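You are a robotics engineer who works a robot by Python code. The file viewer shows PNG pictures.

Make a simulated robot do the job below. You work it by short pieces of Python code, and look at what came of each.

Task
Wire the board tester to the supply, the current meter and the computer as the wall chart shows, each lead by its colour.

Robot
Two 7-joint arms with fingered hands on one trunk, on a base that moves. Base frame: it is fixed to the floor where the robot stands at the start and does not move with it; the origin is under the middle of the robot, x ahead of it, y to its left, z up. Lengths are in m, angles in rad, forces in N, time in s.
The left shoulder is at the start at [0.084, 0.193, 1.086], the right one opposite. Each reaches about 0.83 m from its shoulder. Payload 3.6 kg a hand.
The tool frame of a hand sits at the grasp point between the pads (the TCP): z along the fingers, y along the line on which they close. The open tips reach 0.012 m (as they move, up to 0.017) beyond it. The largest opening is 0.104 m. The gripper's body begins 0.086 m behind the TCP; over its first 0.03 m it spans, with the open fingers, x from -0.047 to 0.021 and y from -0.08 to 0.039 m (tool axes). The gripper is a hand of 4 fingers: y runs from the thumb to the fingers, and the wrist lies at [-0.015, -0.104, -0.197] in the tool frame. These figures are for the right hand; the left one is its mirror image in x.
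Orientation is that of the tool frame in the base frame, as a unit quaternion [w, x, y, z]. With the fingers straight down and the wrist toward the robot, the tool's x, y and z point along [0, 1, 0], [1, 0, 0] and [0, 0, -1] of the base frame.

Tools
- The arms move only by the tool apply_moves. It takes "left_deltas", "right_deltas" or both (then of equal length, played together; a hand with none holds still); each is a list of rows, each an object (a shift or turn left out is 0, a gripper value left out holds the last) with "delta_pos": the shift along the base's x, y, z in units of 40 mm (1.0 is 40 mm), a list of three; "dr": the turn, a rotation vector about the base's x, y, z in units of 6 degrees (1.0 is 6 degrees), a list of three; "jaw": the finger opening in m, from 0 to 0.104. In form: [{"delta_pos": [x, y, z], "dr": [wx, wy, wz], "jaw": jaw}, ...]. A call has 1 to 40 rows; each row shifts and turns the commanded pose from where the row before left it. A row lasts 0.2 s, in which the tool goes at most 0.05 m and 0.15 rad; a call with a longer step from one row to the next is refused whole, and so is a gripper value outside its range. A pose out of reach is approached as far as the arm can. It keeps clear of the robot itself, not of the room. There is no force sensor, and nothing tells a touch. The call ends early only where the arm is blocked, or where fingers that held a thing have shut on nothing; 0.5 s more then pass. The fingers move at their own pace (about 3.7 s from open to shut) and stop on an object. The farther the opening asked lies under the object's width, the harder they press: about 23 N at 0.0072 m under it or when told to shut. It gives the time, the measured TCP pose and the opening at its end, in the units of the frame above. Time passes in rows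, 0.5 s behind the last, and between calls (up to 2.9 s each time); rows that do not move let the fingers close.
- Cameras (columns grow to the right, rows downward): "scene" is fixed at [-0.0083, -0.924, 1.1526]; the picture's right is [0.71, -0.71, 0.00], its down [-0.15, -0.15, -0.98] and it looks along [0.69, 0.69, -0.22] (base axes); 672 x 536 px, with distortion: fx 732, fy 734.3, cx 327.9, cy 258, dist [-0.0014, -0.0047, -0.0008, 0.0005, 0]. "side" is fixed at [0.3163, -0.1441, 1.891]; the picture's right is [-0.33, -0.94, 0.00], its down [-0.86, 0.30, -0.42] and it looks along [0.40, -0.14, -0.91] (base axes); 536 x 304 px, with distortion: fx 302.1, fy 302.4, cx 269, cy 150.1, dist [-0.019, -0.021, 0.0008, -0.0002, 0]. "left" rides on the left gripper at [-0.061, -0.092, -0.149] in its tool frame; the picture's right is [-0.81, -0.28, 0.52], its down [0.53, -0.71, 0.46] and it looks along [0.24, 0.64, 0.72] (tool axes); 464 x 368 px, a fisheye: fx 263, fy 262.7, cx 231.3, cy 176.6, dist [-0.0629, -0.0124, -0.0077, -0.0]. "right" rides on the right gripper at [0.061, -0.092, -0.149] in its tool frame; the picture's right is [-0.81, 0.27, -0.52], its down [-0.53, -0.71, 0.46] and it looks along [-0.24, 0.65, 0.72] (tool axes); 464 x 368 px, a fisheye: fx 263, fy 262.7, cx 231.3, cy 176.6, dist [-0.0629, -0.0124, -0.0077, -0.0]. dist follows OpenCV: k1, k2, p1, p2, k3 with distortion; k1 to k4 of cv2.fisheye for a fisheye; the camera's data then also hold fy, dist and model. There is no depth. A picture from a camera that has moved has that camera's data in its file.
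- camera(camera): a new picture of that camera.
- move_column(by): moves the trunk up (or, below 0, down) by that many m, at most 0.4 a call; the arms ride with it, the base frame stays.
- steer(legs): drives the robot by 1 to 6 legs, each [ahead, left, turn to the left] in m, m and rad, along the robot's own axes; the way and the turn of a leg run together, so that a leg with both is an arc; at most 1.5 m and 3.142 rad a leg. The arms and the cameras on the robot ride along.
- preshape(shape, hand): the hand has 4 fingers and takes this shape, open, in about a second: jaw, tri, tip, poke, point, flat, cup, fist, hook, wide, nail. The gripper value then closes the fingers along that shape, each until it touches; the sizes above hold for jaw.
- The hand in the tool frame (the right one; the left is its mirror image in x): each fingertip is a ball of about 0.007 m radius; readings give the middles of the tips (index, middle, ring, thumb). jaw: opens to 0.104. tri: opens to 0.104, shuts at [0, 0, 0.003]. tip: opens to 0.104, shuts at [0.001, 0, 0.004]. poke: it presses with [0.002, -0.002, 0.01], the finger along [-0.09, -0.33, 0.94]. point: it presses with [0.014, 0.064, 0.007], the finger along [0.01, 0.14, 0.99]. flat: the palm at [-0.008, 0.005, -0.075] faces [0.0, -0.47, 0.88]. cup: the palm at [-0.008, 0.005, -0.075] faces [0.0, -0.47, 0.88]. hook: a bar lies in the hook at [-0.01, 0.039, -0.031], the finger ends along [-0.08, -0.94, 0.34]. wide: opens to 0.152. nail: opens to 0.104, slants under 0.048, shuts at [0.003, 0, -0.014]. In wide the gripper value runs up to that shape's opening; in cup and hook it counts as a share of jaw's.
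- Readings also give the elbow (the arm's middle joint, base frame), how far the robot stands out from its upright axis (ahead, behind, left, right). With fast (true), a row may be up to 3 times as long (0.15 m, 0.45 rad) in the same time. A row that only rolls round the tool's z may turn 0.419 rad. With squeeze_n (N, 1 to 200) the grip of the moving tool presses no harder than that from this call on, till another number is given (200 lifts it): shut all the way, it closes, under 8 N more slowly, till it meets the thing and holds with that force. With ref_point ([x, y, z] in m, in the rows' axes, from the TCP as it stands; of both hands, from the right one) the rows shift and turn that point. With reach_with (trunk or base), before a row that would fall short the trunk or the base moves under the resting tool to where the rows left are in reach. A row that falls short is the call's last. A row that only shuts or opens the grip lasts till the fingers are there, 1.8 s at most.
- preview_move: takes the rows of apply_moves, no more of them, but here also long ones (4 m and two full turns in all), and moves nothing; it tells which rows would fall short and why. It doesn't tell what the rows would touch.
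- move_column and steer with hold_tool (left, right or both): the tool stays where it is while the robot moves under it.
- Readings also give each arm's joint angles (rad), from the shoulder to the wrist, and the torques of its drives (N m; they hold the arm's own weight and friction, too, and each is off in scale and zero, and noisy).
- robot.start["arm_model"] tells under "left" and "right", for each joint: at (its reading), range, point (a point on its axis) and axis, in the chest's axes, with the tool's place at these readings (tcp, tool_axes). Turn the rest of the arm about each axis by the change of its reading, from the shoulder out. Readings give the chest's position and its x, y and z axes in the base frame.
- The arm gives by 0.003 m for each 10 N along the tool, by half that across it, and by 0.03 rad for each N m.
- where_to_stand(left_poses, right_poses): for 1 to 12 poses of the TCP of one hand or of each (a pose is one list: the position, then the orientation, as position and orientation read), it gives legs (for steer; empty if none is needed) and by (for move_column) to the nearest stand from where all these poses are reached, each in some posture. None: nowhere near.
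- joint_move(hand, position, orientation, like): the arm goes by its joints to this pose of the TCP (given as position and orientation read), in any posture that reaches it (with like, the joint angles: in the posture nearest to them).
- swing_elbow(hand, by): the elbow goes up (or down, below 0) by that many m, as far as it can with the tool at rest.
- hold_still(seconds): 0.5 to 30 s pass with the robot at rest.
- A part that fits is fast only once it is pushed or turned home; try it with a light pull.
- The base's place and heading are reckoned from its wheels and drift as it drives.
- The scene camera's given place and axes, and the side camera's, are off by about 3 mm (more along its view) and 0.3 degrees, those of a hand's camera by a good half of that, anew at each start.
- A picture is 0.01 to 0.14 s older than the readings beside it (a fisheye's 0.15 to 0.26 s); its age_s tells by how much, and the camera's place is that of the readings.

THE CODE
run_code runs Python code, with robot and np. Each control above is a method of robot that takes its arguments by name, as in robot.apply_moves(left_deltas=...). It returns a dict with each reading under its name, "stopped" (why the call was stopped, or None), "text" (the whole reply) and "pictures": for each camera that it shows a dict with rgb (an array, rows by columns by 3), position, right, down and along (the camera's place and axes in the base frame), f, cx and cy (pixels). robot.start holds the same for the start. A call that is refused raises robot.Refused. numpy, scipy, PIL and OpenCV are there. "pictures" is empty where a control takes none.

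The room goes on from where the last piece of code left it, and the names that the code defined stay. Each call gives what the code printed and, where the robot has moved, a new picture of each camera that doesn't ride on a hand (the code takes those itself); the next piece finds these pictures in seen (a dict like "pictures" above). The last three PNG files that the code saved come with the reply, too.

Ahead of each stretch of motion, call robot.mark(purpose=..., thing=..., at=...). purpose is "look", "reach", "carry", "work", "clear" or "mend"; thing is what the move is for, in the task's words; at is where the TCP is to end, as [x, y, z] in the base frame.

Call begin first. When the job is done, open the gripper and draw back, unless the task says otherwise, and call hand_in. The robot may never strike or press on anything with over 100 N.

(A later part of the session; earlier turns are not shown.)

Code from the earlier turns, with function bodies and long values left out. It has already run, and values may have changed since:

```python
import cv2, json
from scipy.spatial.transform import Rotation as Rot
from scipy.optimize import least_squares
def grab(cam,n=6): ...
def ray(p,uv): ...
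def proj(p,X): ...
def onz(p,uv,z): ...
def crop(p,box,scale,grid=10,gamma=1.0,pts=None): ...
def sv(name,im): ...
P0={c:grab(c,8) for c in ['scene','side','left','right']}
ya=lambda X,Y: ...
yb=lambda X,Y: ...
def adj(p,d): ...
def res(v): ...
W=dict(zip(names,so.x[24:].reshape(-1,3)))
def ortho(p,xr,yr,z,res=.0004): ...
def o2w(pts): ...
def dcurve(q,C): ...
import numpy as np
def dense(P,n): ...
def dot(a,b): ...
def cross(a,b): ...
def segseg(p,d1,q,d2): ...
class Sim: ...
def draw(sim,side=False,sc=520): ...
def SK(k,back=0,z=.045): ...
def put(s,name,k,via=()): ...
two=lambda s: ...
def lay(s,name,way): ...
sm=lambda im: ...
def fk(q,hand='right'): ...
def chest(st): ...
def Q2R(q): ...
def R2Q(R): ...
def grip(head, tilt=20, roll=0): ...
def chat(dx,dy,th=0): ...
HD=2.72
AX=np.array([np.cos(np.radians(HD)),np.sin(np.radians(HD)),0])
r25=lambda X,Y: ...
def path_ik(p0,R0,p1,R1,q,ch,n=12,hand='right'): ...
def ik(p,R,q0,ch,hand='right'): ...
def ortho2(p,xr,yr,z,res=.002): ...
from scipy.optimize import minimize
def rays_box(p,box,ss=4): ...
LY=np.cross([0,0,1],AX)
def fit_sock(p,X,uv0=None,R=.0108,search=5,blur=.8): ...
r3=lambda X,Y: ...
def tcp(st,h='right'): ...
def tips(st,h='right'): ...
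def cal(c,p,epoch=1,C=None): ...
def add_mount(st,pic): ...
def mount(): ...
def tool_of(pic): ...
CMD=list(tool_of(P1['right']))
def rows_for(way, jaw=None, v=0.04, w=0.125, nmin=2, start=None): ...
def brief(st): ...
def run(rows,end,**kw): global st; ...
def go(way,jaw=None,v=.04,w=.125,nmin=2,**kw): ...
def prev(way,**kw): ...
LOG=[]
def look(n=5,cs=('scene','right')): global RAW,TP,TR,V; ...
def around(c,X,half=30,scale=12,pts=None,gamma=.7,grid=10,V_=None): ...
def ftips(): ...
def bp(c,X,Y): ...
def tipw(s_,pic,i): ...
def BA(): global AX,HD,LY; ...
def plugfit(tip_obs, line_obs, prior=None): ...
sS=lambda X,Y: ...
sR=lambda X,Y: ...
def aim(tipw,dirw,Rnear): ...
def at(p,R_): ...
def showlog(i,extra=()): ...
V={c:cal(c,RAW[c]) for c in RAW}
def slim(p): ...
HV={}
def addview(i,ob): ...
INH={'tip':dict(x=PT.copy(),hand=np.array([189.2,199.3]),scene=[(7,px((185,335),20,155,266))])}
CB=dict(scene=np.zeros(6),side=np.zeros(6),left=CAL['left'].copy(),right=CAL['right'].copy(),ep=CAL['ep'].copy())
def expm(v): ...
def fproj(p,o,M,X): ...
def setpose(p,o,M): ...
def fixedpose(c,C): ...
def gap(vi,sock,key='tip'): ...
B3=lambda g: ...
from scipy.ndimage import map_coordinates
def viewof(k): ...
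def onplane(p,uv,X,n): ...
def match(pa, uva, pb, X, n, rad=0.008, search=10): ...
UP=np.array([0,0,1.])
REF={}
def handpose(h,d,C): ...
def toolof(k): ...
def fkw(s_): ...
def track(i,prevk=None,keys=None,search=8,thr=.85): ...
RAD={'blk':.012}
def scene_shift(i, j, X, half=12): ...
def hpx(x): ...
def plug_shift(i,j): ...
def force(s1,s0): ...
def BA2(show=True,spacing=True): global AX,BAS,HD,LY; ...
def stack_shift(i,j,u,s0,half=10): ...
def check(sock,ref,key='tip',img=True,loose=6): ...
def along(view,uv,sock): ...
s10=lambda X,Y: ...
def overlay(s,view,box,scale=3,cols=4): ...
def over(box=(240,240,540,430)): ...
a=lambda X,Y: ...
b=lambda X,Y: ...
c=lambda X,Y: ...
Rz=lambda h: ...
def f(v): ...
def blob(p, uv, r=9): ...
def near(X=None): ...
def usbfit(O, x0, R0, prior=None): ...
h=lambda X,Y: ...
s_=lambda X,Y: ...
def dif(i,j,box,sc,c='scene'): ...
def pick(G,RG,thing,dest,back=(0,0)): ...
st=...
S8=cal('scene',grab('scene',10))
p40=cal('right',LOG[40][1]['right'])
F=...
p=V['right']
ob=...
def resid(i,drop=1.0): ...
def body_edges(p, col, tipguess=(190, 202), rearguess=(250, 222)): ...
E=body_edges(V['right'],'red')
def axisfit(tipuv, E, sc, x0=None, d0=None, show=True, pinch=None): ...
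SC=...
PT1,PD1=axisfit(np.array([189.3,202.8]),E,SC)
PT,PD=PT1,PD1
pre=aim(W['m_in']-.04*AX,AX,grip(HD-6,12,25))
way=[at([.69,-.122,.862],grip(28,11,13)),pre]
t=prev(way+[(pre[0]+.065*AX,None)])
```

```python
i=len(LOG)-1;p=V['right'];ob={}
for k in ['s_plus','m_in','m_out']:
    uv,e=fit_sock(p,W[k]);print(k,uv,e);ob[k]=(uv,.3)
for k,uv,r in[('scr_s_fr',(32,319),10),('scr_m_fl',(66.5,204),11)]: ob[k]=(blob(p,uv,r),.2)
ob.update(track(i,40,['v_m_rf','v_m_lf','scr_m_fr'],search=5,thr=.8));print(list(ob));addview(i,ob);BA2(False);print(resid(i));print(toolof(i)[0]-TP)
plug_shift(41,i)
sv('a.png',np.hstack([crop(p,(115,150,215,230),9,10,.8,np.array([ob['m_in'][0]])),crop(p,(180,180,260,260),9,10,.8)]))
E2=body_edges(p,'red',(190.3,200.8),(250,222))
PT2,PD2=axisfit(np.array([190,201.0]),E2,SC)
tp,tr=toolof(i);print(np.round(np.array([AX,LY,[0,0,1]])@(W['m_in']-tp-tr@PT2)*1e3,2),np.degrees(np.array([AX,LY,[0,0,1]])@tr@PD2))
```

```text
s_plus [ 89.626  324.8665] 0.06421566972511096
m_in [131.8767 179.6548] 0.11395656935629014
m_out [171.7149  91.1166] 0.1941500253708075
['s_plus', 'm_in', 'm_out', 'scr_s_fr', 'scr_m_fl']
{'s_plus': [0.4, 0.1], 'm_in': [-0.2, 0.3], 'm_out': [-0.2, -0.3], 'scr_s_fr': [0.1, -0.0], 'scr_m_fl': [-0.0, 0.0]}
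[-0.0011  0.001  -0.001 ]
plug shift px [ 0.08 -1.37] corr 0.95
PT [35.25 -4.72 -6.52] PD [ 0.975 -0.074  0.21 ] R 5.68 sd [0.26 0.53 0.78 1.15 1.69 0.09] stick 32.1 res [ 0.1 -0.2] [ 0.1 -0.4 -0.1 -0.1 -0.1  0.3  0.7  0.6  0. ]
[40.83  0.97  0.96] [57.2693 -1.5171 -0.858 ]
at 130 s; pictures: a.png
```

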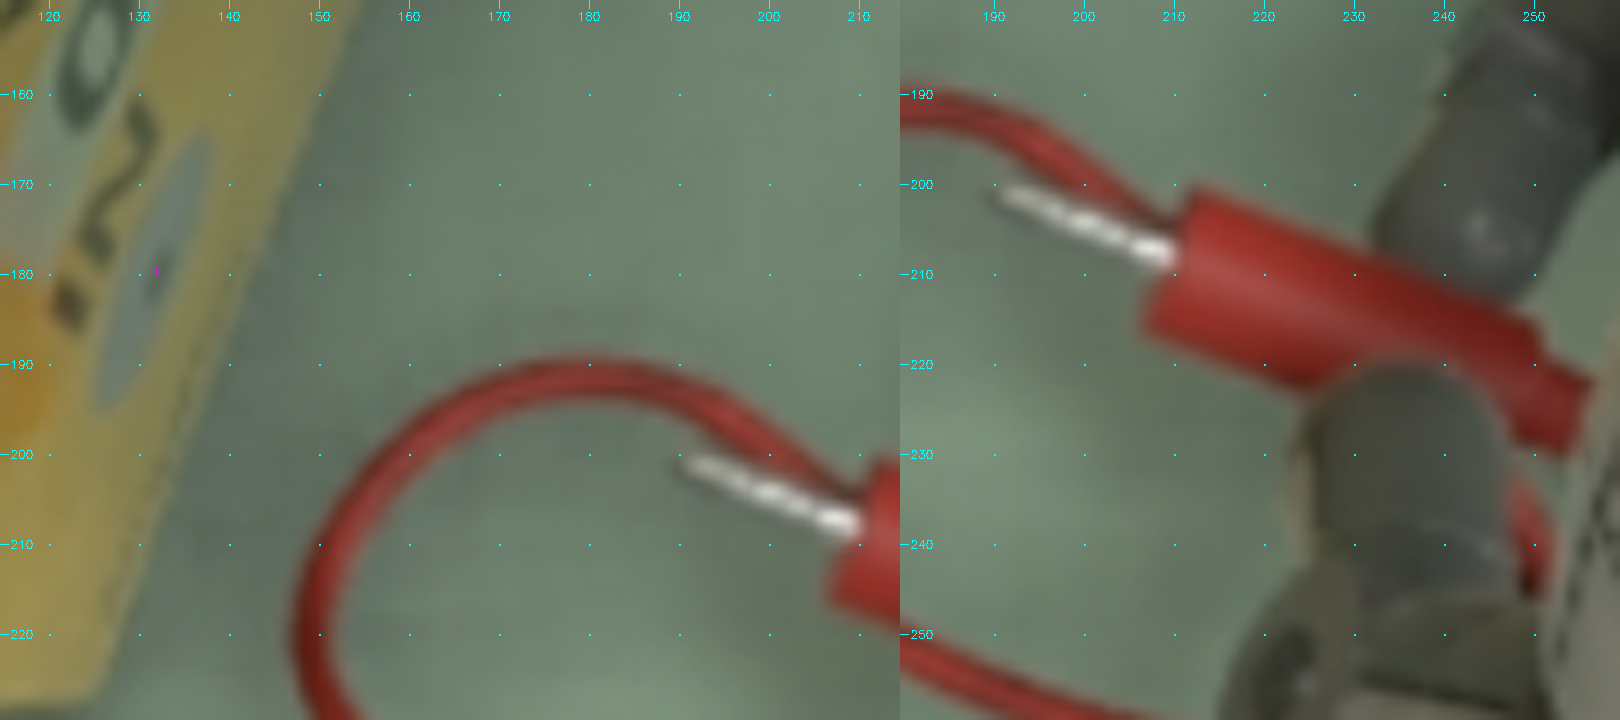

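```python
S8b=cal('scene',grab('scene',16));L8=cal('left',grab('left',8))
ax_=np.array([tp+tr@(PT2-s*PD2) for s in(0,.007,.014)]);print(proj(S8b,ax_),proj(L8,ax_))
sv('a.png',np.hstack([cv2.resize((255*(S8b['rgb'][284:308,286:310]/255.)**.6).astype(np.uint8),None,fx=30,fy=30,interpolation=cv2.INTER_NEAREST),cv2.resize(L8['rgb'],(908,720))]))
for r_ in range(289,303): print(r_,[S8b['rgb'][r_,c_].tolist() for c_ in range(295,300)])
```

```text
[[299.9742 294.5873]
 [296.7453 295.3882]
 [293.4885 296.1961]] [[454.6089  69.0518]
 [456.336   70.9208]
 [458.063   72.8222]]
289 [[63, 66, 55], [57, 61, 49], [58, 61, 49], [70, 72, 61], [35, 37, 28]]
290 [[61, 65, 53], [56, 61, 49], [60, 64, 52], [67, 69, 59], [15, 16, 9]]
291 [[54, 59, 47], [55, 59, 48], [67, 71, 61], [38, 41, 33], [14, 15, 8]]
292 [[54, 58, 47], [52, 56, 47], [59, 62, 55], [20, 22, 17], [18, 19, 14]]
293 [[56, 60, 49], [59, 62, 53], [18, 21, 15], [23, 26, 21], [22, 23, 18]]
294 [[56, 57, 46], [55, 53, 45], [15, 14, 9], [27, 28, 23], [26, 26, 22]]
295 [[58, 54, 44], [49, 39, 30], [42, 35, 28], [32, 30, 24], [29, 29, 23]]
296 [[64, 55, 45], [50, 33, 24], [58, 45, 38], [38, 34, 27], [35, 34, 28]]
297 [[67, 54, 44], [47, 26, 18], [51, 36, 29], [38, 33, 27], [35, 34, 28]]
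298 [[61, 45, 36], [43, 21, 14], [46, 31, 26], [40, 35, 30], [41, 40, 34]]
299 [[52, 36, 28], [36, 16, 10], [41, 28, 24], [42, 39, 34], [55, 54, 48]]
300 [[47, 36, 28], [37, 24, 18], [54, 46, 41], [52, 50, 44], [66, 65, 58]]
301 [[40, 34, 27], [47, 41, 35], [57, 53, 48], [52, 50, 45], [53, 52, 46]]
302 [[35, 33, 26], [52, 50, 45], [56, 54, 50], [50, 49, 45], [55, 53, 48]]
at 130 s; pictures: a.png
```

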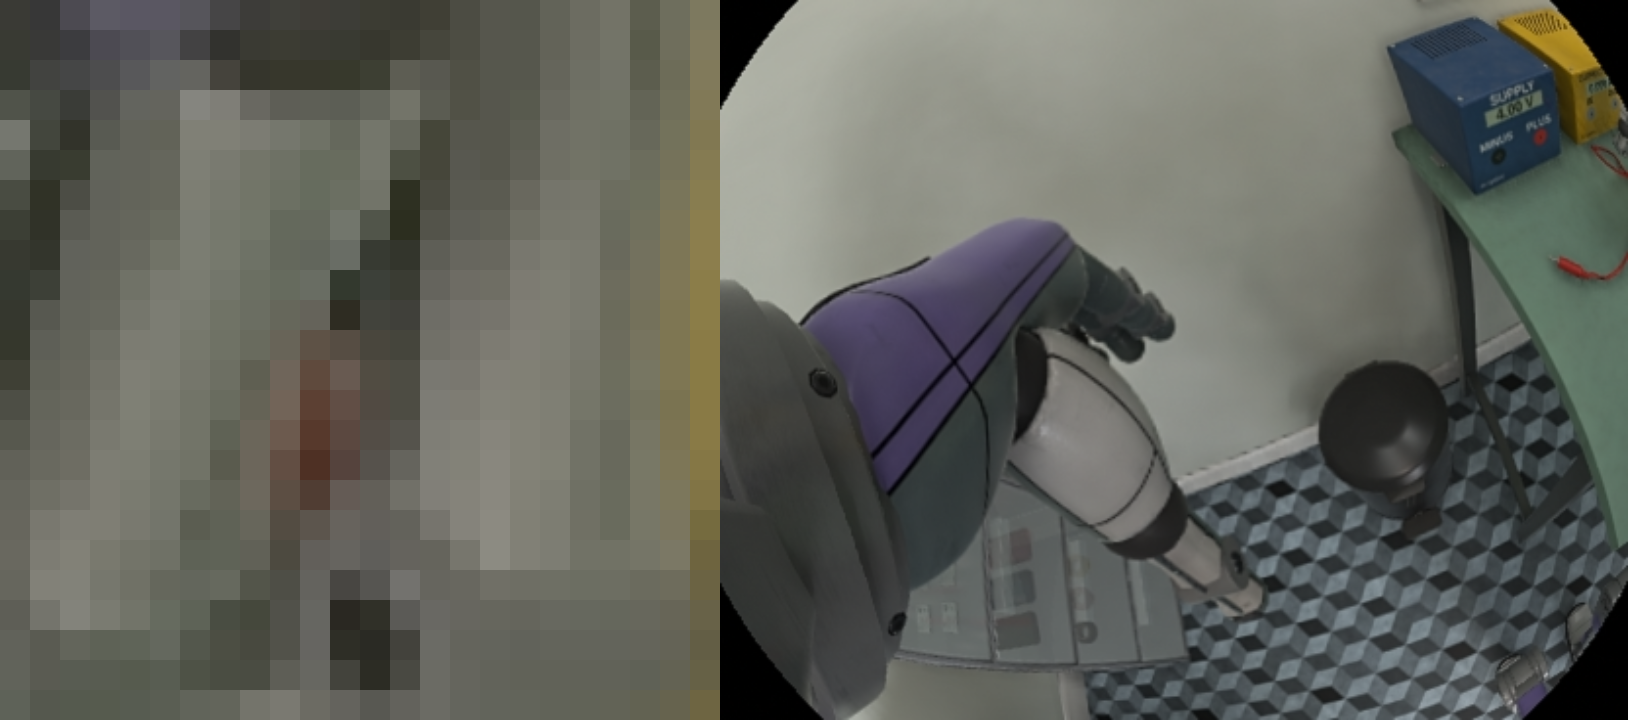

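```python
PT=PT2+tr.T@np.array([0,0,-.0006]);PD=PD2+tr.T@np.array([0,0,-.012]);PD/=np.linalg.norm(PD)
BM=lambda:np.array([AX,LY,[0,0,1]])
def close_in(sock,i,stand=.0035,**kw):
    tp,tr=toolof(i);p_,R_=aim(W[sock]-stand*AX,AX,tr)
    return go([(CMD[0]+p_-tp,R_@tr.T@CMD[1])],v=.015,**kw)
close_in('m_in',42);look(8);T=TP+TR@PT;L8=cal('left',grab('left',8));V['left']=L8
sv('b.png',crop(V['right'],(0,0,464,368),2.3,40,.8))
sv('c.png',np.hstack([around('scene',T,22,15,np.array([T,T-.014*AX]),.6,5),around('left',T,15,22,np.array([T,W['m_in']]),.7,5)]))
```

```text
t 131.5 stopped None pos [0.7492, -0.0985, 0.8307] w 0.0053 q [2.194, 0.929, -1.747, 1.613, 1.332, -1.513, 2.615] tips [0.0046, 0.0073, -0.0132] [0.0035, -0.0127, -0.0149] tq [14.38, -0.61, 10.54, 0.17, -0.41, -0.05, 0.06] chest [0.1851, 0.0843, 1.0971]
tool [ 0.7503 -0.0978  0.8311] -cmd mm [ 0.1  1.  -0.9] deg [-0.16 -0.17  0.08] read-tool [-1.1 -0.7 -0.4]
at 131 s; pictures: scene, side, b.png, c.png
```

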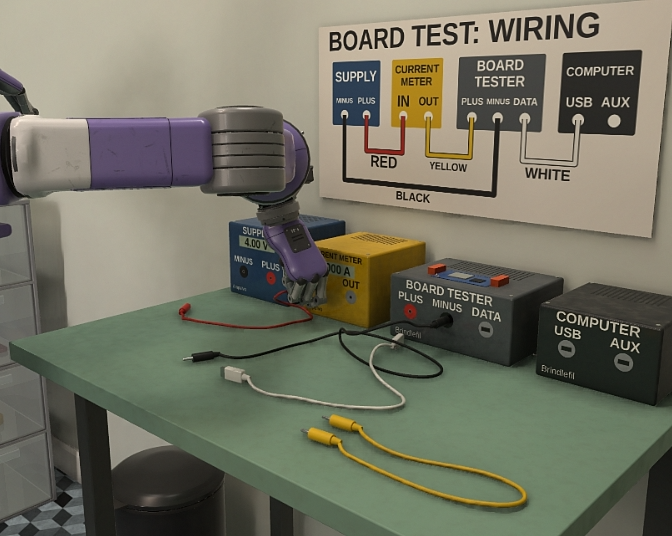

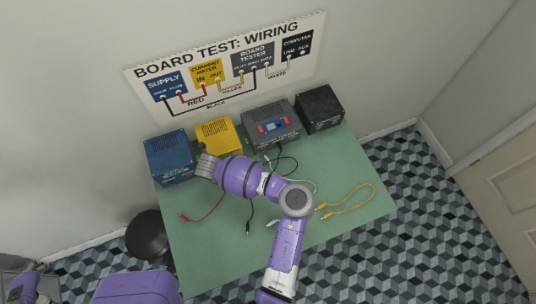

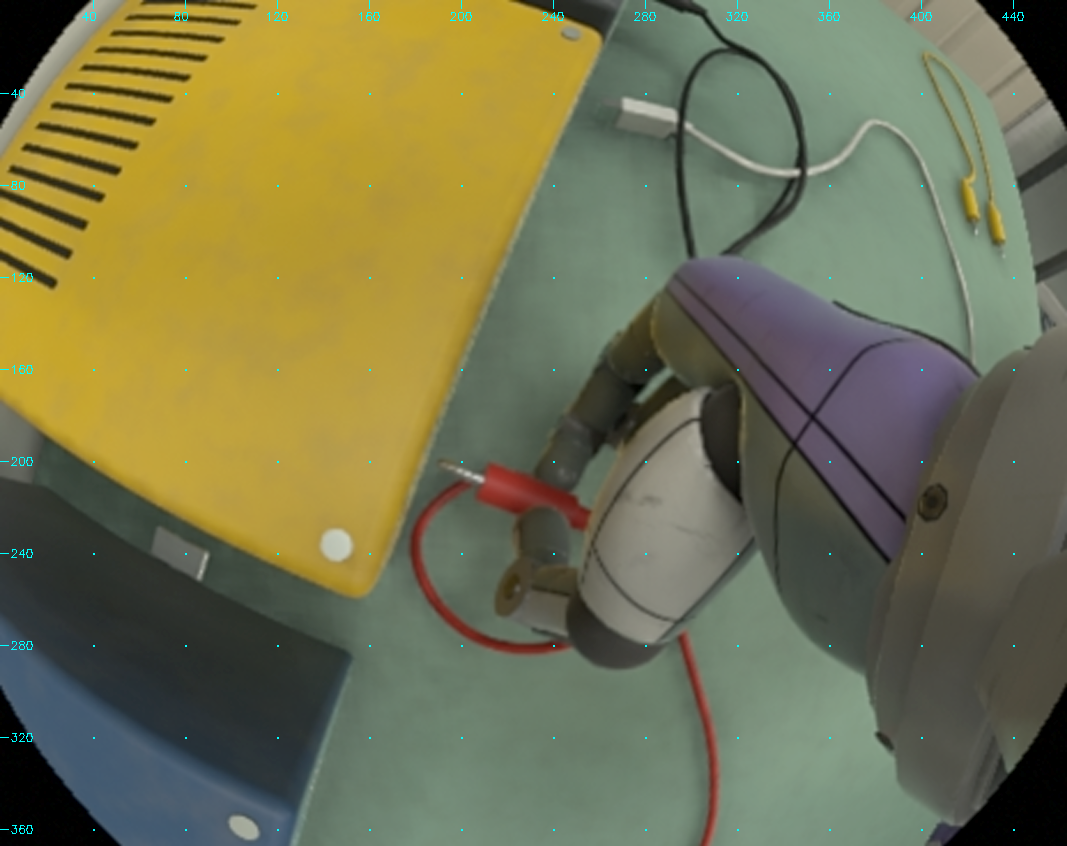

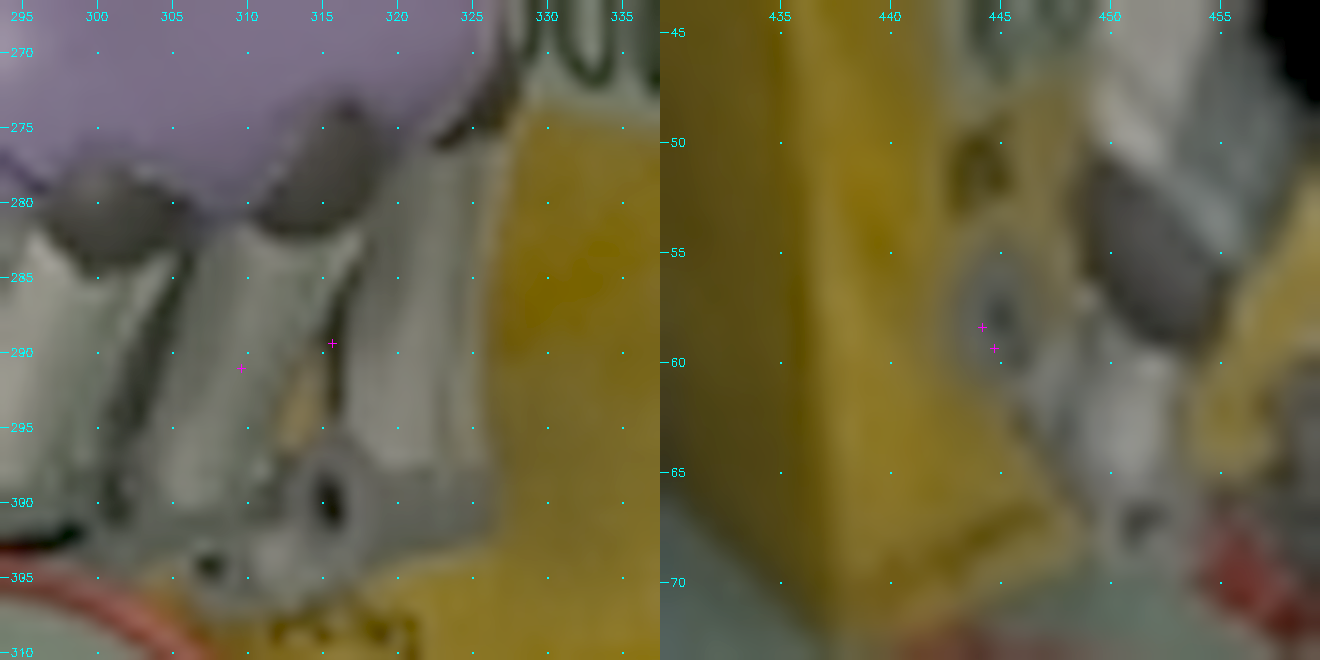

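```python
def darkspot(p,uv,r=3):
    g=p['rgb'].astype(float).mean(2);uv=np.array(uv,float)
    for it in range(8):
        u0,v0=np.round(uv).astype(int);gx,gy=np.meshgrid(np.arange(u0-r,u0+r+1),np.arange(v0-r,v0+r+1));I=g[gy,gx];d2=(gx-uv[0])**2+(gy-uv[1])**2
        w=np.clip(np.median(I[(d2>4)&(d2<10)])*.9-I,0,None)*(d2<7.5);uv=np.array([(w*gx).sum(),(w*gy).sum()])/w.sum()
    return uv
i=len(LOG)-1;p=V['right'];ob={}
for k,uv,r in[('scr_s_fr',(105.5,359),8),('scr_m_fl',(146,236.5),11)]: ob[k]=(blob(p,uv,r),.2)
ob.update(track(i,41,['v_m_lf'],search=6,thr=.7));ob.update(track(i,24,['scr_m_fr'],search=6,thr=.7));print(ob);addview(i,ob);HV[i]['loose']=2
mk=[(41,darkspot(S8,(327,263.3))),(42,darkspot(S8b,(297.8,304.4))),(43,darkspot(V['scene'],(315.3,300)))];print(mk)
INH['pipA']=dict(x=np.array([-.008,.04,-.044]),prior=(np.array([-.008,.04,-.044]),.02),scene=mk,ss=.25)
BA2(True);print(resid(i,9),INH['pipA']['x'])
def gp(i,sock):
    tp,tr=toolof(i);g=BM()@(W[sock]-tp-tr@PT);print('view',i,'socket-tip (ahead,left,up)',np.round(g*1e3,2),'dir deg',np.round(np.degrees(BM()@tr@PD)[1:],1));return g
gp(42,'m_in');gp(43,'m_in');plug_shift(42,43);print(np.round((fkw(st)[0]-fkw(LOG[42][0])[0])*1e3,1),np.round((toolof(43)[0]-toolof(42)[0])*1e3,1))
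SC=[(cal('scene',LOG[41][1]['scene']),toolof(41))+s[2:] for s in SC];axisfit(np.array([190,201.0]),E2,SC);print(PT)
```

```text
{'scr_s_fr': (array([105.637 , 359.4008]), 0.2), 'scr_m_fl': (array([145.8913, 236.3978]), 0.2), 'v_m_lf': (array([ 23.3446, 123.8968]), 0.2), 'scr_m_fr': (array([248.0627,  13.9512]), 0.2)}
[(41, array([327.0548, 263.7198])), (42, array([297.7506, 304.8521])), (43, array([315.4652, 300.001 ]))]
scene rms 0.22; side rms 0.43; l0 rms 0.23; r0 rms 0.30; r1 rms 0.32; l1 rms 0.21; 0 rms 0.18; 8 rms 0.34; 4 rms 0.18; 7 rms 0.28; 9 rms 0.06; 10 rms 0.10; 11 rms 0.08; 12 rms 0.06; 13 rms 0.05; 14 rms 0.06; 15 rms 0.07; 16 rms 0.07; 17 rms 0.06; 18 rms 0.07; 19 rms 0.19; 22 rms 0.14; 23 rms 0.11; 24 rms 0.20; 26 rms 0.03; 29 rms 0.07; 30 rms 0.05; 40 rms 0.11; 41 rms 0.07; 32 rms 0.08; 42 rms 0.19; 43 rms 0.07; tip [-0.2  0. ]; pip [-0.  0.]; pip [0.1 0.1]; pip [ 0.2 -0.3]; pip [-0.4  0.1]; dip [-0.  0.]; dip [0.1 0.1]; dip [ 0.2 -0.3]; dip [-0.4  0.1]; rpip [ 0.2 -0. ]; rpip [-0.6  0.1]; rpip [ 0.5 -0.2]; rpip [-0.1  0.1]; th1 [ 0.3 -0.1]; ix1 [0.2 0.4]; th0 [-0.1 -0.2]; pipA [-0. -0.]; pipA [-0.1 -0.2]; pipA [0.1 0.3]; 
rms 0.6466586935594195 chi2 545.7085430725476 HD 2.733101309550768 {'scene': array([ 0.002 ,  0.0025, -0.0027,  0.0007,  0.0007,  0.0018]), 'side': array([ 0.0006, -0.0007,  0.0007, -0.0006, -0.0042, -0.0029]), 'left': array([-0.0002, -0.0005,  0.002 ,  0.0008,  0.0022,  0.0044]), 'right': array([-0.0018,  0.0001, -0.0017, -0.0049, -0.0054, -0.0008]), 'ep': array([0.0006, 0.0017, 0.0012])}
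{'scr_s_fr': [-0.0, -0.1], 'scr_m_fl': [0.1, -0.1], 'v_m_lf': [-0.1, 0.1], 'scr_m_fr': [-0.0, 0.1]} [-0.0052  0.0395 -0.0372]
view 42 socket-tip (ahead,left,up) [40.82  0.94  1.62] dir deg [-1.5 -1.5]
view 43 socket-tip (ahead,left,up) [ 3.38 -0.1   1.81] dir deg [-0.1 -0.2]
plug shift px [0.1  0.15] corr 0.93
[37.4  1.4 -0.4] [37.6  2.  -1. ]
PT [35.1  -4.14 -5.63] PD [ 0.974 -0.068  0.218] R 5.71 sd [0.26 0.53 0.78 1.15 1.69 0.09] stick 32.2 res [ 0.2 -0.3] [ 0.2 -0.8  0.  -0.3 -0.2  0.6  1.2  0.7 -0. ]
[ 0.0352 -0.0045 -0.006 ]
at 131 s; pictures: none, as the robot has not moved
```

```python
def chk(sock,ref,mkkey=None,img=True,loose=3):
    look(6);i=len(LOG)-1;addview(i,track(i,ref,[k for k in HV[ref]['ob'] if k in REF],search=6,thr=.75));HV[i]['loose']=loose
    if mkkey:
        r0,u0=INH[mkkey]['scene'][-1];x=INH[mkkey]['x'];t0=tool_of(LOG[r0][1]['right'])
        u=darkspot(V['scene'],u0+proj(V['scene'],TP+TR@x)-proj(V['scene'],t0[0]+t0[1]@x));INH[mkkey]['scene'].append((i,u));print('marker',u)
    BA2(False);g=gp(i,sock)
    print('tracked',len(HV[i]['ob']),'fk since ref',np.round(BM()@(fkw(st)[0]-fkw(LOG[ref][0])[0])*1e3,1),'cam',np.round(BM()@(toolof(i)[0]-toolof(ref)[0])*1e3,1));plug_shift(ref,i);force(st,LOG[ref][0])
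    T=TP+TR@PT
    if img: sv('b.png',np.hstack([around('scene',T-.015*AX,30,10),around('right',T-.02*AX,50,6,np.array([T]))]))
    return g
robot.mark(purpose='work',thing='red lead plug into meter IN',at=(CMD[0]+.022*AX).tolist())
go([(CMD[0]+B3([.002,0,.0017]),None)]);chk('m_in',43,'pipA')
```

```text
t 132.2 stopped None pos [0.7517, -0.0964, 0.8318] w 0.005 q [2.196, 0.922, -1.744, 1.602, 1.335, -1.515, 2.609] tips [0.0051, 0.0083, -0.0142] [0.0017, -0.0129, -0.0159] tq [15.38, -0.55, 10.6, 0.2, -0.25, -0.22, 0.03] chest [0.1851, 0.0844, 1.0971]
tool [ 0.753  -0.0974  0.8318] -cmd mm [ 0.8  1.3 -1.9] deg [-0.13 -0.13  0.14] read-tool [-1.3  1.  -0. ]
marker [318.1097 298.2965]
view 44 socket-tip (ahead,left,up) [ 1.51 -0.3   0.41] dir deg [-0.  -0.1]
tracked 4 fk since ref [2.4 1.3 2. ] cam [1.9 0.2 1.3]
plug shift px [-1.07  2.71] corr 0.96
push force est [-1.5 -0.1  2. ]
at 132 s; pictures: scene, side, b.png
```

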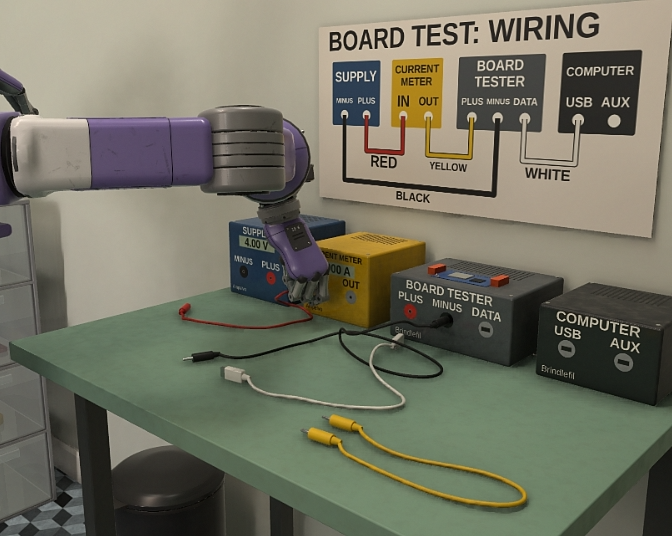

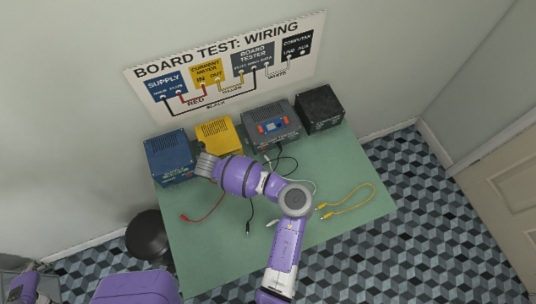

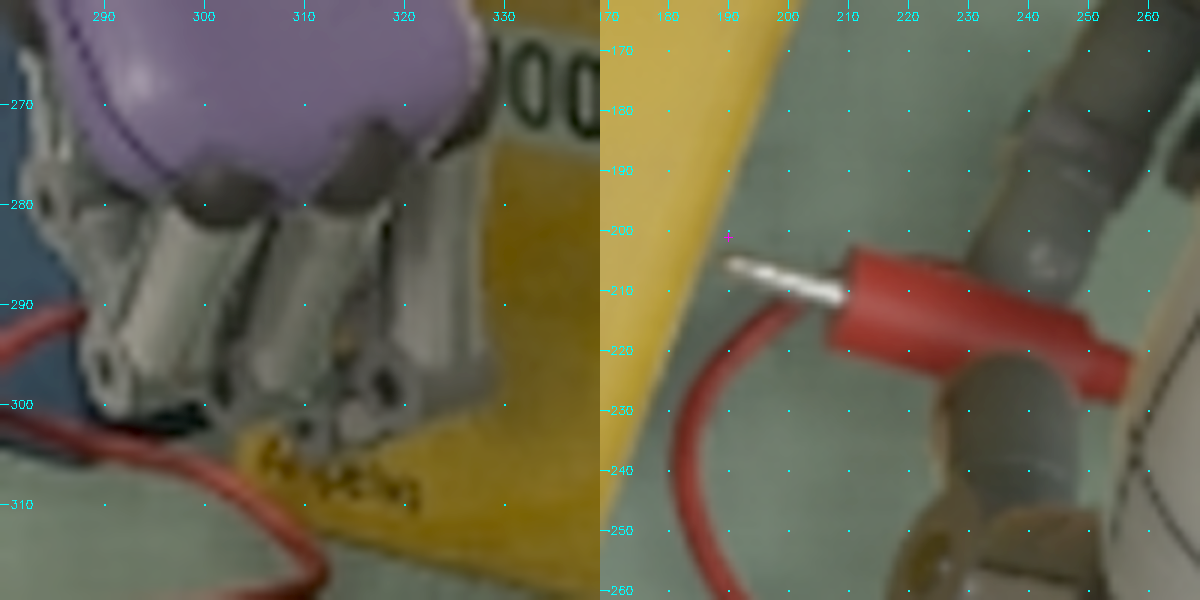

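```python
for k in range(32,45): print(k,LOG[k][0]['t'],LOG[k][0]['right_grip_width'],np.round(np.array(LOG[k][0]['right_fingertips'])*1e3,1).tolist())
p=V['right'];E3=body_edges(p,'red',(189,205),(250,222.5))
sv('a.png',np.hstack([crop(LOG[43][1]['right'],(180,175,270,265),8,10,.8),crop(p,(180,175,270,265),8,10,.8,np.vstack(E3))]))
sv('b.png',np.hstack([crop(LOG[k][1]['scene'],(270,265,330,315),12,10,.6) for k in(43,44)]))
```

```text
32 88.6 0.0058 [[4.6, 7.3, -13.2], [-8.5, -1.4, -58.8], [-25.3, -3.4, -66.3], [3.0, -12.8, -14.9]]
33 91.0 0.0058 [[4.6, 7.3, -13.2], [-8.5, -1.4, -58.8], [-25.3, -3.4, -66.3], [3.0, -12.8, -14.9]]
34 92.5 0.0058 [[4.6, 7.3, -13.2], [-8.5, -1.4, -58.8], [-25.3, -3.4, -66.3], [3.0, -12.8, -14.9]]
35 96.2 0.0053 [[4.6, 7.3, -13.2], [-8.5, -1.4, -58.8], [-25.3, -3.4, -66.3], [3.0, -12.8, -14.9]]
36 101.9 0.0052 [[4.6, 7.3, -13.2], [-8.5, -1.4, -58.8], [-25.3, -3.4, -66.3], [3.0, -12.8, -14.9]]
37 101.9 0.0052 [[4.6, 7.3, -13.2], [-8.5, -1.4, -58.8], [-25.3, -3.4, -66.3], [3.0, -12.8, -14.9]]
38 107.1 0.0053 [[4.6, 7.3, -13.2], [-8.5, -1.4, -58.8], [-25.3, -3.4, -66.3], [2.8, -13.1, -14.8]]
39 116.1 0.0053 [[4.6, 7.3, -13.2], [-8.5, -1.4, -58.8], [-25.3, -3.4, -66.3], [2.8, -13.1, -14.8]]
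40 120.3 0.0053 [[4.6, 7.3, -13.2], [-8.5, -1.4, -58.8], [-25.3, -3.4, -66.3], [1.9, -13.2, -15.6]]
41 127.7 0.0052 [[4.6, 7.3, -13.2], [-8.5, -1.4, -58.8], [-25.3, -3.4, -66.3], [1.9, -13.2, -15.6]]
42 130.2 0.0053 [[4.6, 7.3, -13.2], [-8.5, -1.4, -58.8], [-25.3, -3.4, -66.3], [3.5, -12.7, -14.9]]
43 131.5 0.0053 [[4.6, 7.3, -13.2], [-8.5, -1.4, -58.8], [-25.3, -3.4, -66.3], [3.5, -12.7, -14.9]]
44 132.2 0.005 [[5.1, 8.3, -14.2], [-8.5, -1.4, -58.8], [-25.3, -3.4, -66.3], [1.7, -12.9, -15.9]]
at 132 s; pictures: a.png, b.png
```

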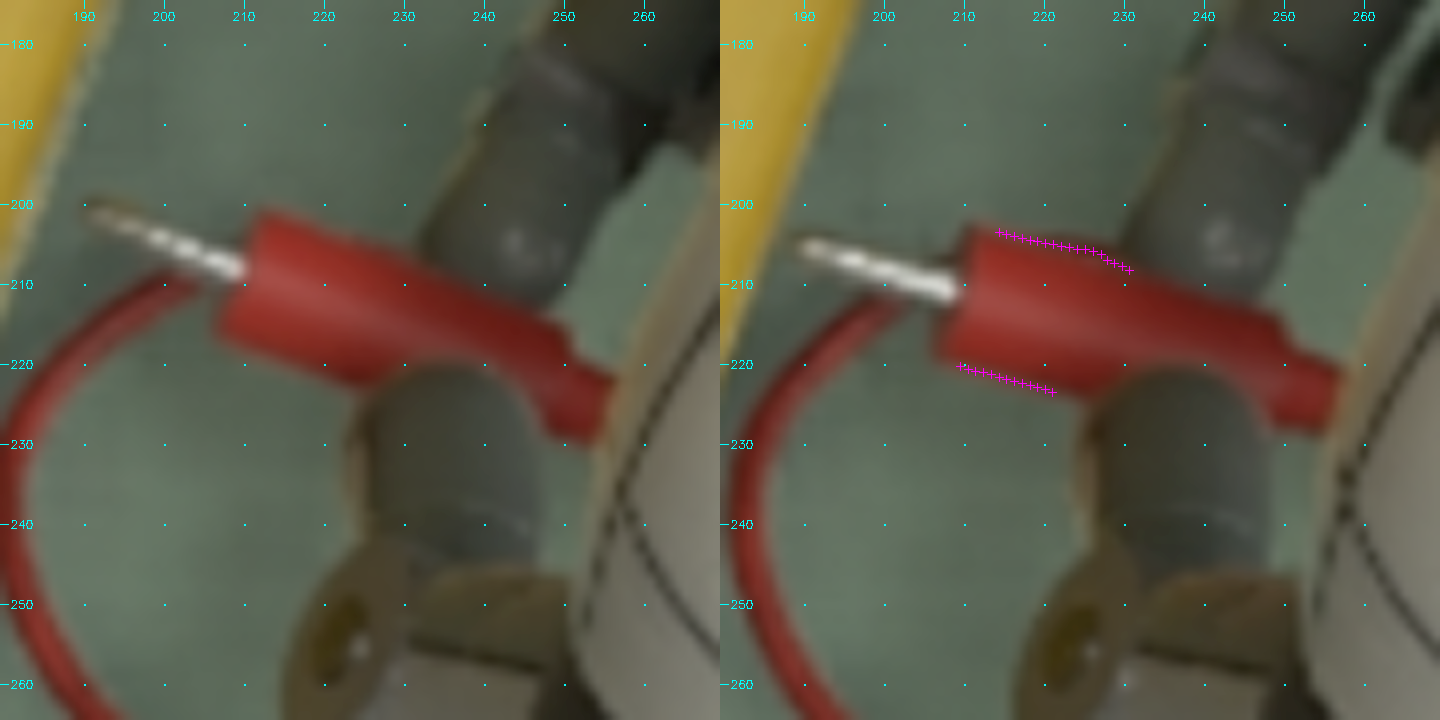

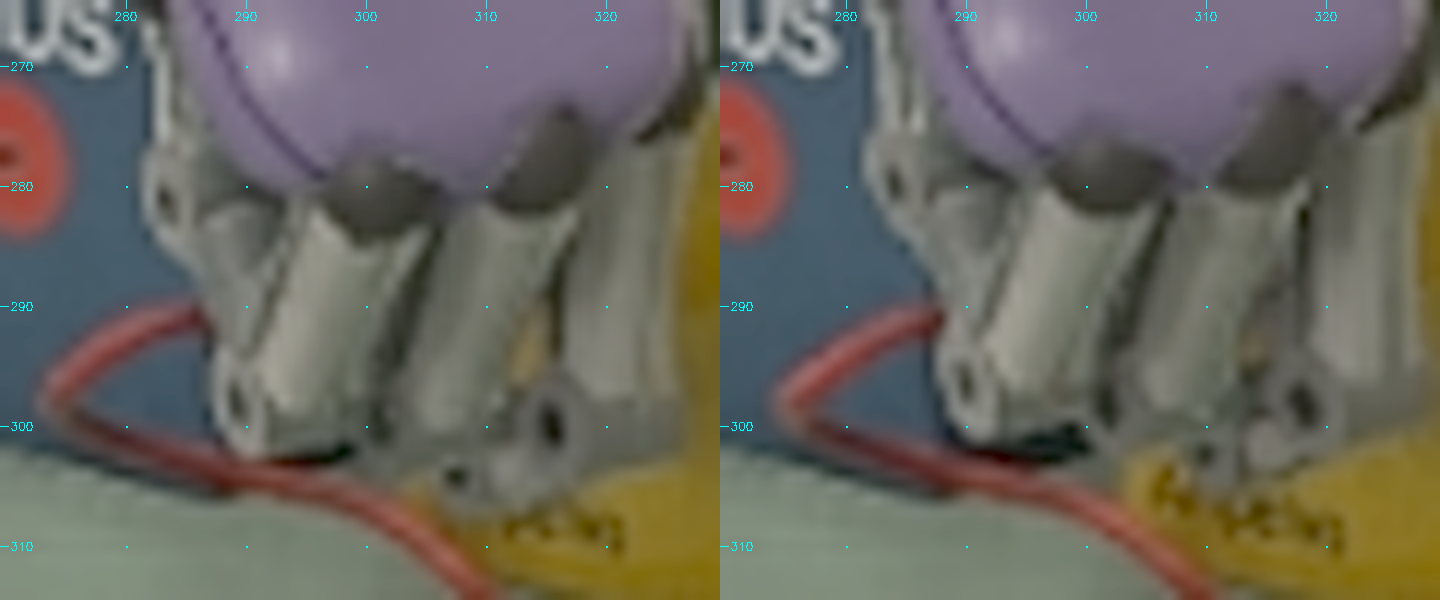

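```python
INH['pipA']['scene']=INH['pipA']['scene'][:3]
rk=[(41,darkspot(S8,(315.5,273.7))),(42,darkspot(S8b,(271,302.5))),(43,darkspot(LOG[43][1]['scene'],(289,297.8))),(44,darkspot(LOG[44][1]['scene'],(290,296.5)))];print(rk)
INH['rA']=dict(x=np.array([-.04,.02,-.044]),prior=(np.array([-.04,.02,-.044]),.02),scene=rk,ss=.25)
BA2(False);print(INH['rA']['x'],[np.round(proj(viewof('scene'),toolof(k)[0]+toolof(k)[1]@INH['rA']['x'])-u,2) for k,u in rk])
def retip(tipuv,E,dz=0.,dpitch=0.):
    # new in-hand axis after a small swing: keep the height (tool z) but for dz
    o,M,pt,Rt=handpose(HV['r1'],HV['r1']['d'],CB);pv=setpose(P0['right'],o,M);oc=Rt.T@(o-pt);D=[np.array([Rt.T@ray(pv,u)[1] for u in e]) for e in E]
    def un(v): d=PD+[0,v[2],dpitch];return PT+[v[0],v[1],dz+v[0]*PD[2]],d/np.linalg.norm(d)
    def f(v):
        x,d=un(v);r=[(hpx(x)[0]-tipuv)/.35]
        for Dk in D: c=np.cross(Dk,d);c/=np.linalg.norm(c,axis=1)[:,None];r.append((abs(c@(x-oc))-v[3])/.0005)
        return np.concatenate(r)
    r=least_squares(f,[0,0,0,.0056],x_scale=[.001,.001,.03,.001]);x,d=un(r.x);print('PT',np.round(x*1e3,2),'PD',np.round(d,3),np.round(r.fun[:2],1));return x,d
gp(43,'m_in');gp(44,'m_in')
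PT_a,PD_a=PT.copy(),PD.copy()
PT,PD=retip(np.array([188.7,205.1]),E3,-.0005);gp(44,'m_in')
```

```text
[(41, array([315.4614, 273.8015])), (42, array([266.9814, 304.0269])), (43, array([287.4546, 299.8171])), (44, array([287.9264, 297.1129]))]
[-0.0413  0.0153 -0.0371] [array([0.35, 0.65]), array([ 1.17, -1.33]), array([-0.29, -0.75]), array([-0.15,  0.64])]
view 43 socket-tip (ahead,left,up) [ 3.23 -0.1   1.93] dir deg [-0.  -0.1]
view 44 socket-tip (ahead,left,up) [ 1.64 -0.4   0.35] dir deg [-0.  -0.2]
PT [34.87 -7.98 -6.55] PD [ 0.96  -0.174  0.217] [-0.   0.1]
view 44 socket-tip (ahead,left,up) [ 1.8  -3.4  -1.57] dir deg [5.5 2.4]
at 132 s; pictures: none, as the robot has not moved
```

```python
del INH['rA']
def shift(A,B,c,r=10,s0=(0,0),search=3):
    A=A.astype(float);B=B.astype(float);gx,gy=np.meshgrid(np.arange(-r,r+1),np.arange(-r,r+1));m=gx**2+gy**2<=r*r;gx=gx[m]+int(c[0]);gy=gy[m]+int(c[1]);T=A[gy,gx];T=T-T.mean(0)
    from scipy.ndimage import spline_filter
    Bs=[spline_filter(B[...,k]) for k in range(3)]
    def f(s):
        I=np.stack([map_coordinates(b_,[gy+s[1],gx+s[0]],prefilter=False) for b_ in Bs],1);I=I-I.mean(0);return 1-(T*I).sum()/np.linalg.norm(T)/np.linalg.norm(I)
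    s0=min((np.array(s0)+[a,b] for a in range(-search,search+1) for b in range(-search,search+1)),key=f).astype(float)
    r=minimize(f,s0,method='Nelder-Mead',options=dict(initial_simplex=[s0,s0+[.5,0],s0+[0,.5]],xatol=.01,fatol=1e-6));return r.x,1-r.fun
SI=lambda k:LOG[k][1]['scene']['rgb']
for c,r_ in[((304,283),10),((297,240),10),((294,295),6)]:
    print(c,shift(SI(43),SI(44),c,r_),shift(SI(43),SI(42),c,r_,(-17,4)))
u43=np.array([304,283.]);mk=[(43,u43),(44,u43+shift(SI(43),SI(44),u43)[0]),(42,u43+shift(SI(43),SI(42),u43,10,(-17,4))[0])]
tp,tr=toolof(43);x0=tr.T@(onplane(viewof('scene'),u43,tp+tr@[0,.035,0],tr[:,1])-tp);print(x0)
INH['kn']=dict(x=x0,prior=(x0,.005),scene=mk,ss=.12);BA2(False)
for k in(42,43,44): gp(k,'m_in')
```

```text
(304, 283) (array([ 0.7508, -1.8328]), np.float64(0.9734598385794515)) (array([-18.408,   3.681]), np.float64(0.9606026271599476))
(297, 240) (array([ 0.7907, -1.654 ]), np.float64(0.9393807264803006)) (array([-17.4633,   2.5575]), np.float64(0.8643810589703995))
(294, 295) (array([ 0.7633, -1.795 ]), np.float64(0.9732066280043983)) (array([-18.3292,   3.9795]), np.float64(0.9636301513509284))
[-0.0307  0.035  -0.0793]
view 42 socket-tip (ahead,left,up) [40.78 -2.12 -0.1 ] dir deg [4.1 1.1]
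view 43 socket-tip (ahead,left,up) [ 3.68 -3.15 -0.08] dir deg [5.4 2.3]
view 44 socket-tip (ahead,left,up) [ 2.24 -3.37 -1.78] dir deg [5.5 2.1]
at 132 s; pictures: none, as the robot has not moved
```

```python
for c in[(350,296),(245,262),(335,255),(409,310)]: print(shift(SI(43),SI(44),c,8))
for k in HV[44]['ob']: print(k,HV[43]['ob'][k][0],HV[44]['ob'][k][0]-HV[43]['ob'][k][0])
print(resid(43,9),resid(44,9))
def relpose(a,b,pts,show=True):
    # the hand's motion from view a to log b, from patches (uv, plane height)
    pa=viewof(a);pb0=setpose(LOG[b][1]['right'],np.array(pa['position'])+np.array(LOG[b][1]['right']['position'])-LOG[a][1]['right']['position'],handpose(HV[a],HV[a]['d'],CB)[1]);X=[];U=[]
    for uv,z in pts:
        x=onz(pa,uv,z);u,c=match(pa,np.array(uv,float),pb0,x,UP,.0045,3)
        if c>.8: X.append(x);U.append(u)
    o,M,pt,Rt=handpose(HV[a],HV[a]['d'],CB);X=np.array(X);U=np.array(U)
    r=least_squares(lambda v:(fproj(P0['right'],o+v[:3],expm(v[3:])@M,X)-U).ravel(),np.zeros(6),x_scale=.001,loss='soft_l1',f_scale=.2)
    T=pt+Rt@PT;dT=o+r.x[:3]+expm(r.x[3:])@(T-o)-T
    if show: print(len(X),'tip moved',np.round(BM()@dT*1e3,2),'rot',np.round(np.degrees(r.x[3:]),2),'rms',np.round(r.fun.std(),2))
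    return dT
pts=[((145.9,236.4),.9165),((248,14),.9165),((105.6,359.4),.9316)]+[(u,.9165) for u in[(23,124),(30,110),(37,97),(44,85),(51,74),(59,63),(66,52),(74,43),(81,33),(89,24),(96,16),(10,64),(22,45),(36,29)]]+[((88,246),.803),((270,42),.816),((418,78),.807),((431,88),.807)]
relpose(43,44,pts)
print(np.round(np.array(LOG[44][0]['right_joint angles'])-LOG[43][0]['right_joint angles'],3))
pv=viewof('scene');x=tp+tr@x0;print([np.round(proj(pv,x+.001*e)-proj(pv,x),3) for e in BM()])
```

```text
(array([0.0017, 0.0007]), np.float64(0.9956697321173255))
(array([ 0.0011, -0.0022]), np.float64(0.9998110355450012))
(array([ 0.014 , -0.0028]), np.float64(0.9975817128848794))
(array([ 0.0106, -0.0025]), np.float64(0.9992596359286097))
scr_s_fr [105.637  359.4008] [ 4.9574 -0.036 ]
scr_m_fl [145.8913 236.3978] [4.8659 1.083 ]
v_m_lf [ 23.3446 123.8968] [3.3818 1.6615]
scr_m_fr [248.0627  13.9512] [2.1671 2.3403]
{'scr_s_fr': [-0.1, -0.0], 'scr_m_fl': [0.1, -0.1], 'v_m_lf': [-0.0, 0.1], 'scr_m_fr': [-0.1, -0.1]} {'scr_s_fr': [0.2, -0.2], 'scr_m_fl': [-0.0, -0.0], 'v_m_lf': [-0.2, -0.0], 'scr_m_fr': [0.0, 0.3]}
21 tip moved [1.88 0.26 1.28] rot [ 0.02 -0.17 -0.02] rms 0.12
[ 0.002 -0.007  0.003 -0.011  0.003 -0.002 -0.006]
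[array([ 0.476, -0.127]), array([-0.489, -0.115]), array([-0.006, -0.663])]
at 132 s; pictures: none, as the robot has not moved
```

```python
for c in('right','right','scene','scene'):
    r_=robot.camera(camera=c);print(c,r_['text'][:200].replace('\n',' | '),{k:v for k,v in r_['pictures'][c].items() if k in('age_s',)})
Rn=grab('right',6);Sn=grab('scene',6)
print(shift(LOG[44][1]['right']['rgb'],Rn['rgb'],(146,236),10),shift(LOG[44][1]['right']['rgb'],Rn['rgb'],(212,210),10),shift(SI(44),Sn['rgb'],(304,283),10))
sv('a.png',np.hstack([dif(43,44,(260,190,340,315),7),crop(SI(43),(260,190,340,315),7,10,.7)]))
```

```text
right taken {'age_s': 0.186}
right taken {'age_s': 0.186}
scene taken {'age_s': 0.03}
scene taken {'age_s': 0.03}
(array([ 0.0019, -0.0069]), np.float64(0.9998534064176764)) (array([0., 0.]), np.float64(0.9998523242852124)) (array([ 0.0038, -0.0057]), np.float64(0.9995945365833343))
at 132 s; pictures: a.png
```

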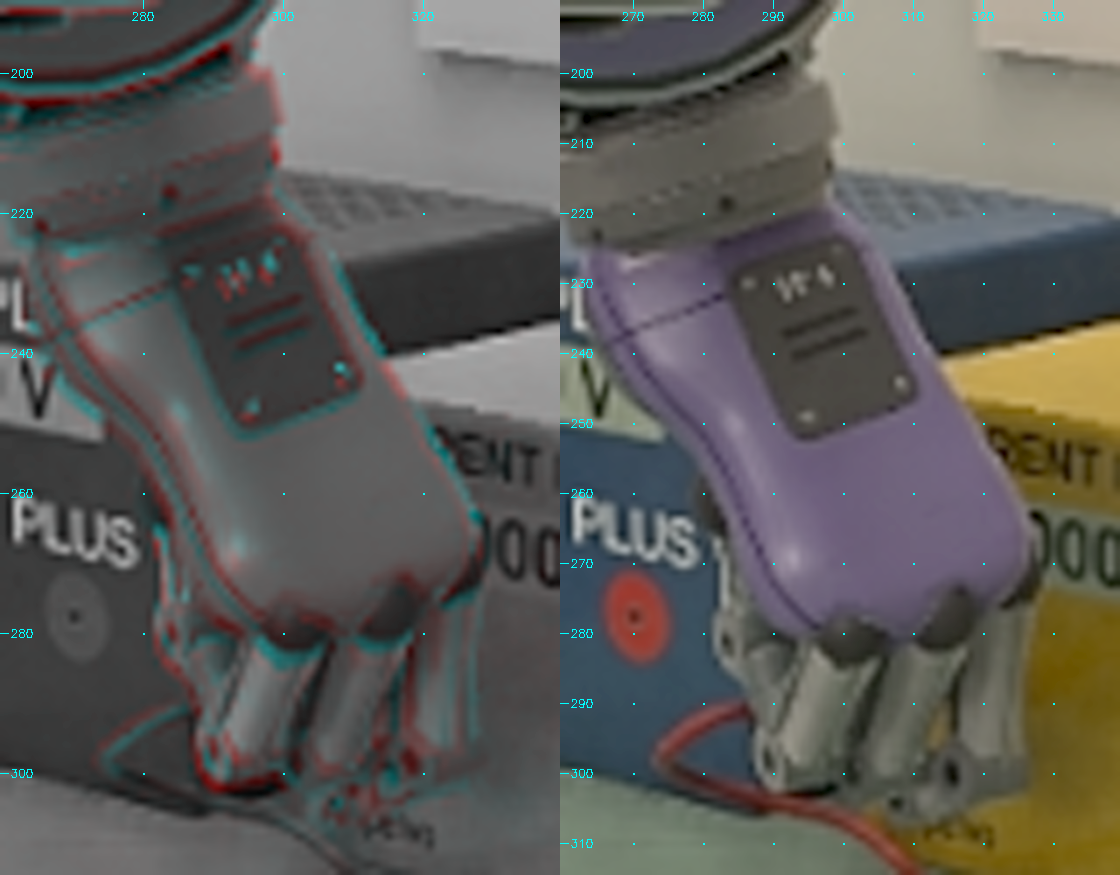

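```python
def goh(way,hold=2,jaw=None,v=.015,**kw):
    rows,end=rows_for(way,jaw,v);return run(rows+[dict(delta_pos=[0,0,0])]*hold,end,**kw)
del INH['kn']
def nudge(g,yaw=0,pitch=0,**kw):
    dR=Rot.from_rotvec(np.radians(yaw)*UP-np.radians(pitch)*LY).as_matrix();T=CMD[0]+CMD[1]@PT+B3(g);R_=dR@CMD[1]
    return goh([(T-R_@PT,R_)],**kw)
UP=np.array(UP,float)
nudge([0,-.0033,-.002],-3,-1.5);chk('m_in',43)
sv('a.png',np.hstack([crop(SI(k),(x_,y_,x_+20,y_+20),22,5,.6) for k,x_,y_ in[(41,306,264),(43,280,288),(45,280,288)]]))
```

```text
t 133.1 stopped None pos [0.7507, -0.0995, 0.832] w 0.005 q [2.19, 0.904, -1.737, 1.569, 1.363, -1.545, 2.637] tips [0.0051, 0.0083, -0.0142] [0.0017, -0.0129, -0.0159] tq [14.49, -0.22, 10.12, 0.26, -0.37, -0.06, 0.01] chest [0.1851, 0.0844, 1.0971]
tool [ 0.7535 -0.0995  0.8337] -cmd mm [1.5 0.8 1.1] deg [-0.1  -0.05  0.1 ] read-tool [-2.8 -0.  -1.7]
view 45 socket-tip (ahead,left,up) [ 1.08 -1.31 -0.71] dir deg [2.5 0.9]
tracked 3 fk since ref [1.2 0.4 0.4] cam [ 2.2 -0.   1.4]
plug shift px [-0.89  2.88] corr 0.95
push force est [-0.2 -0.1 -0.3]
at 133 s; pictures: scene, side, b.png, a.png
```

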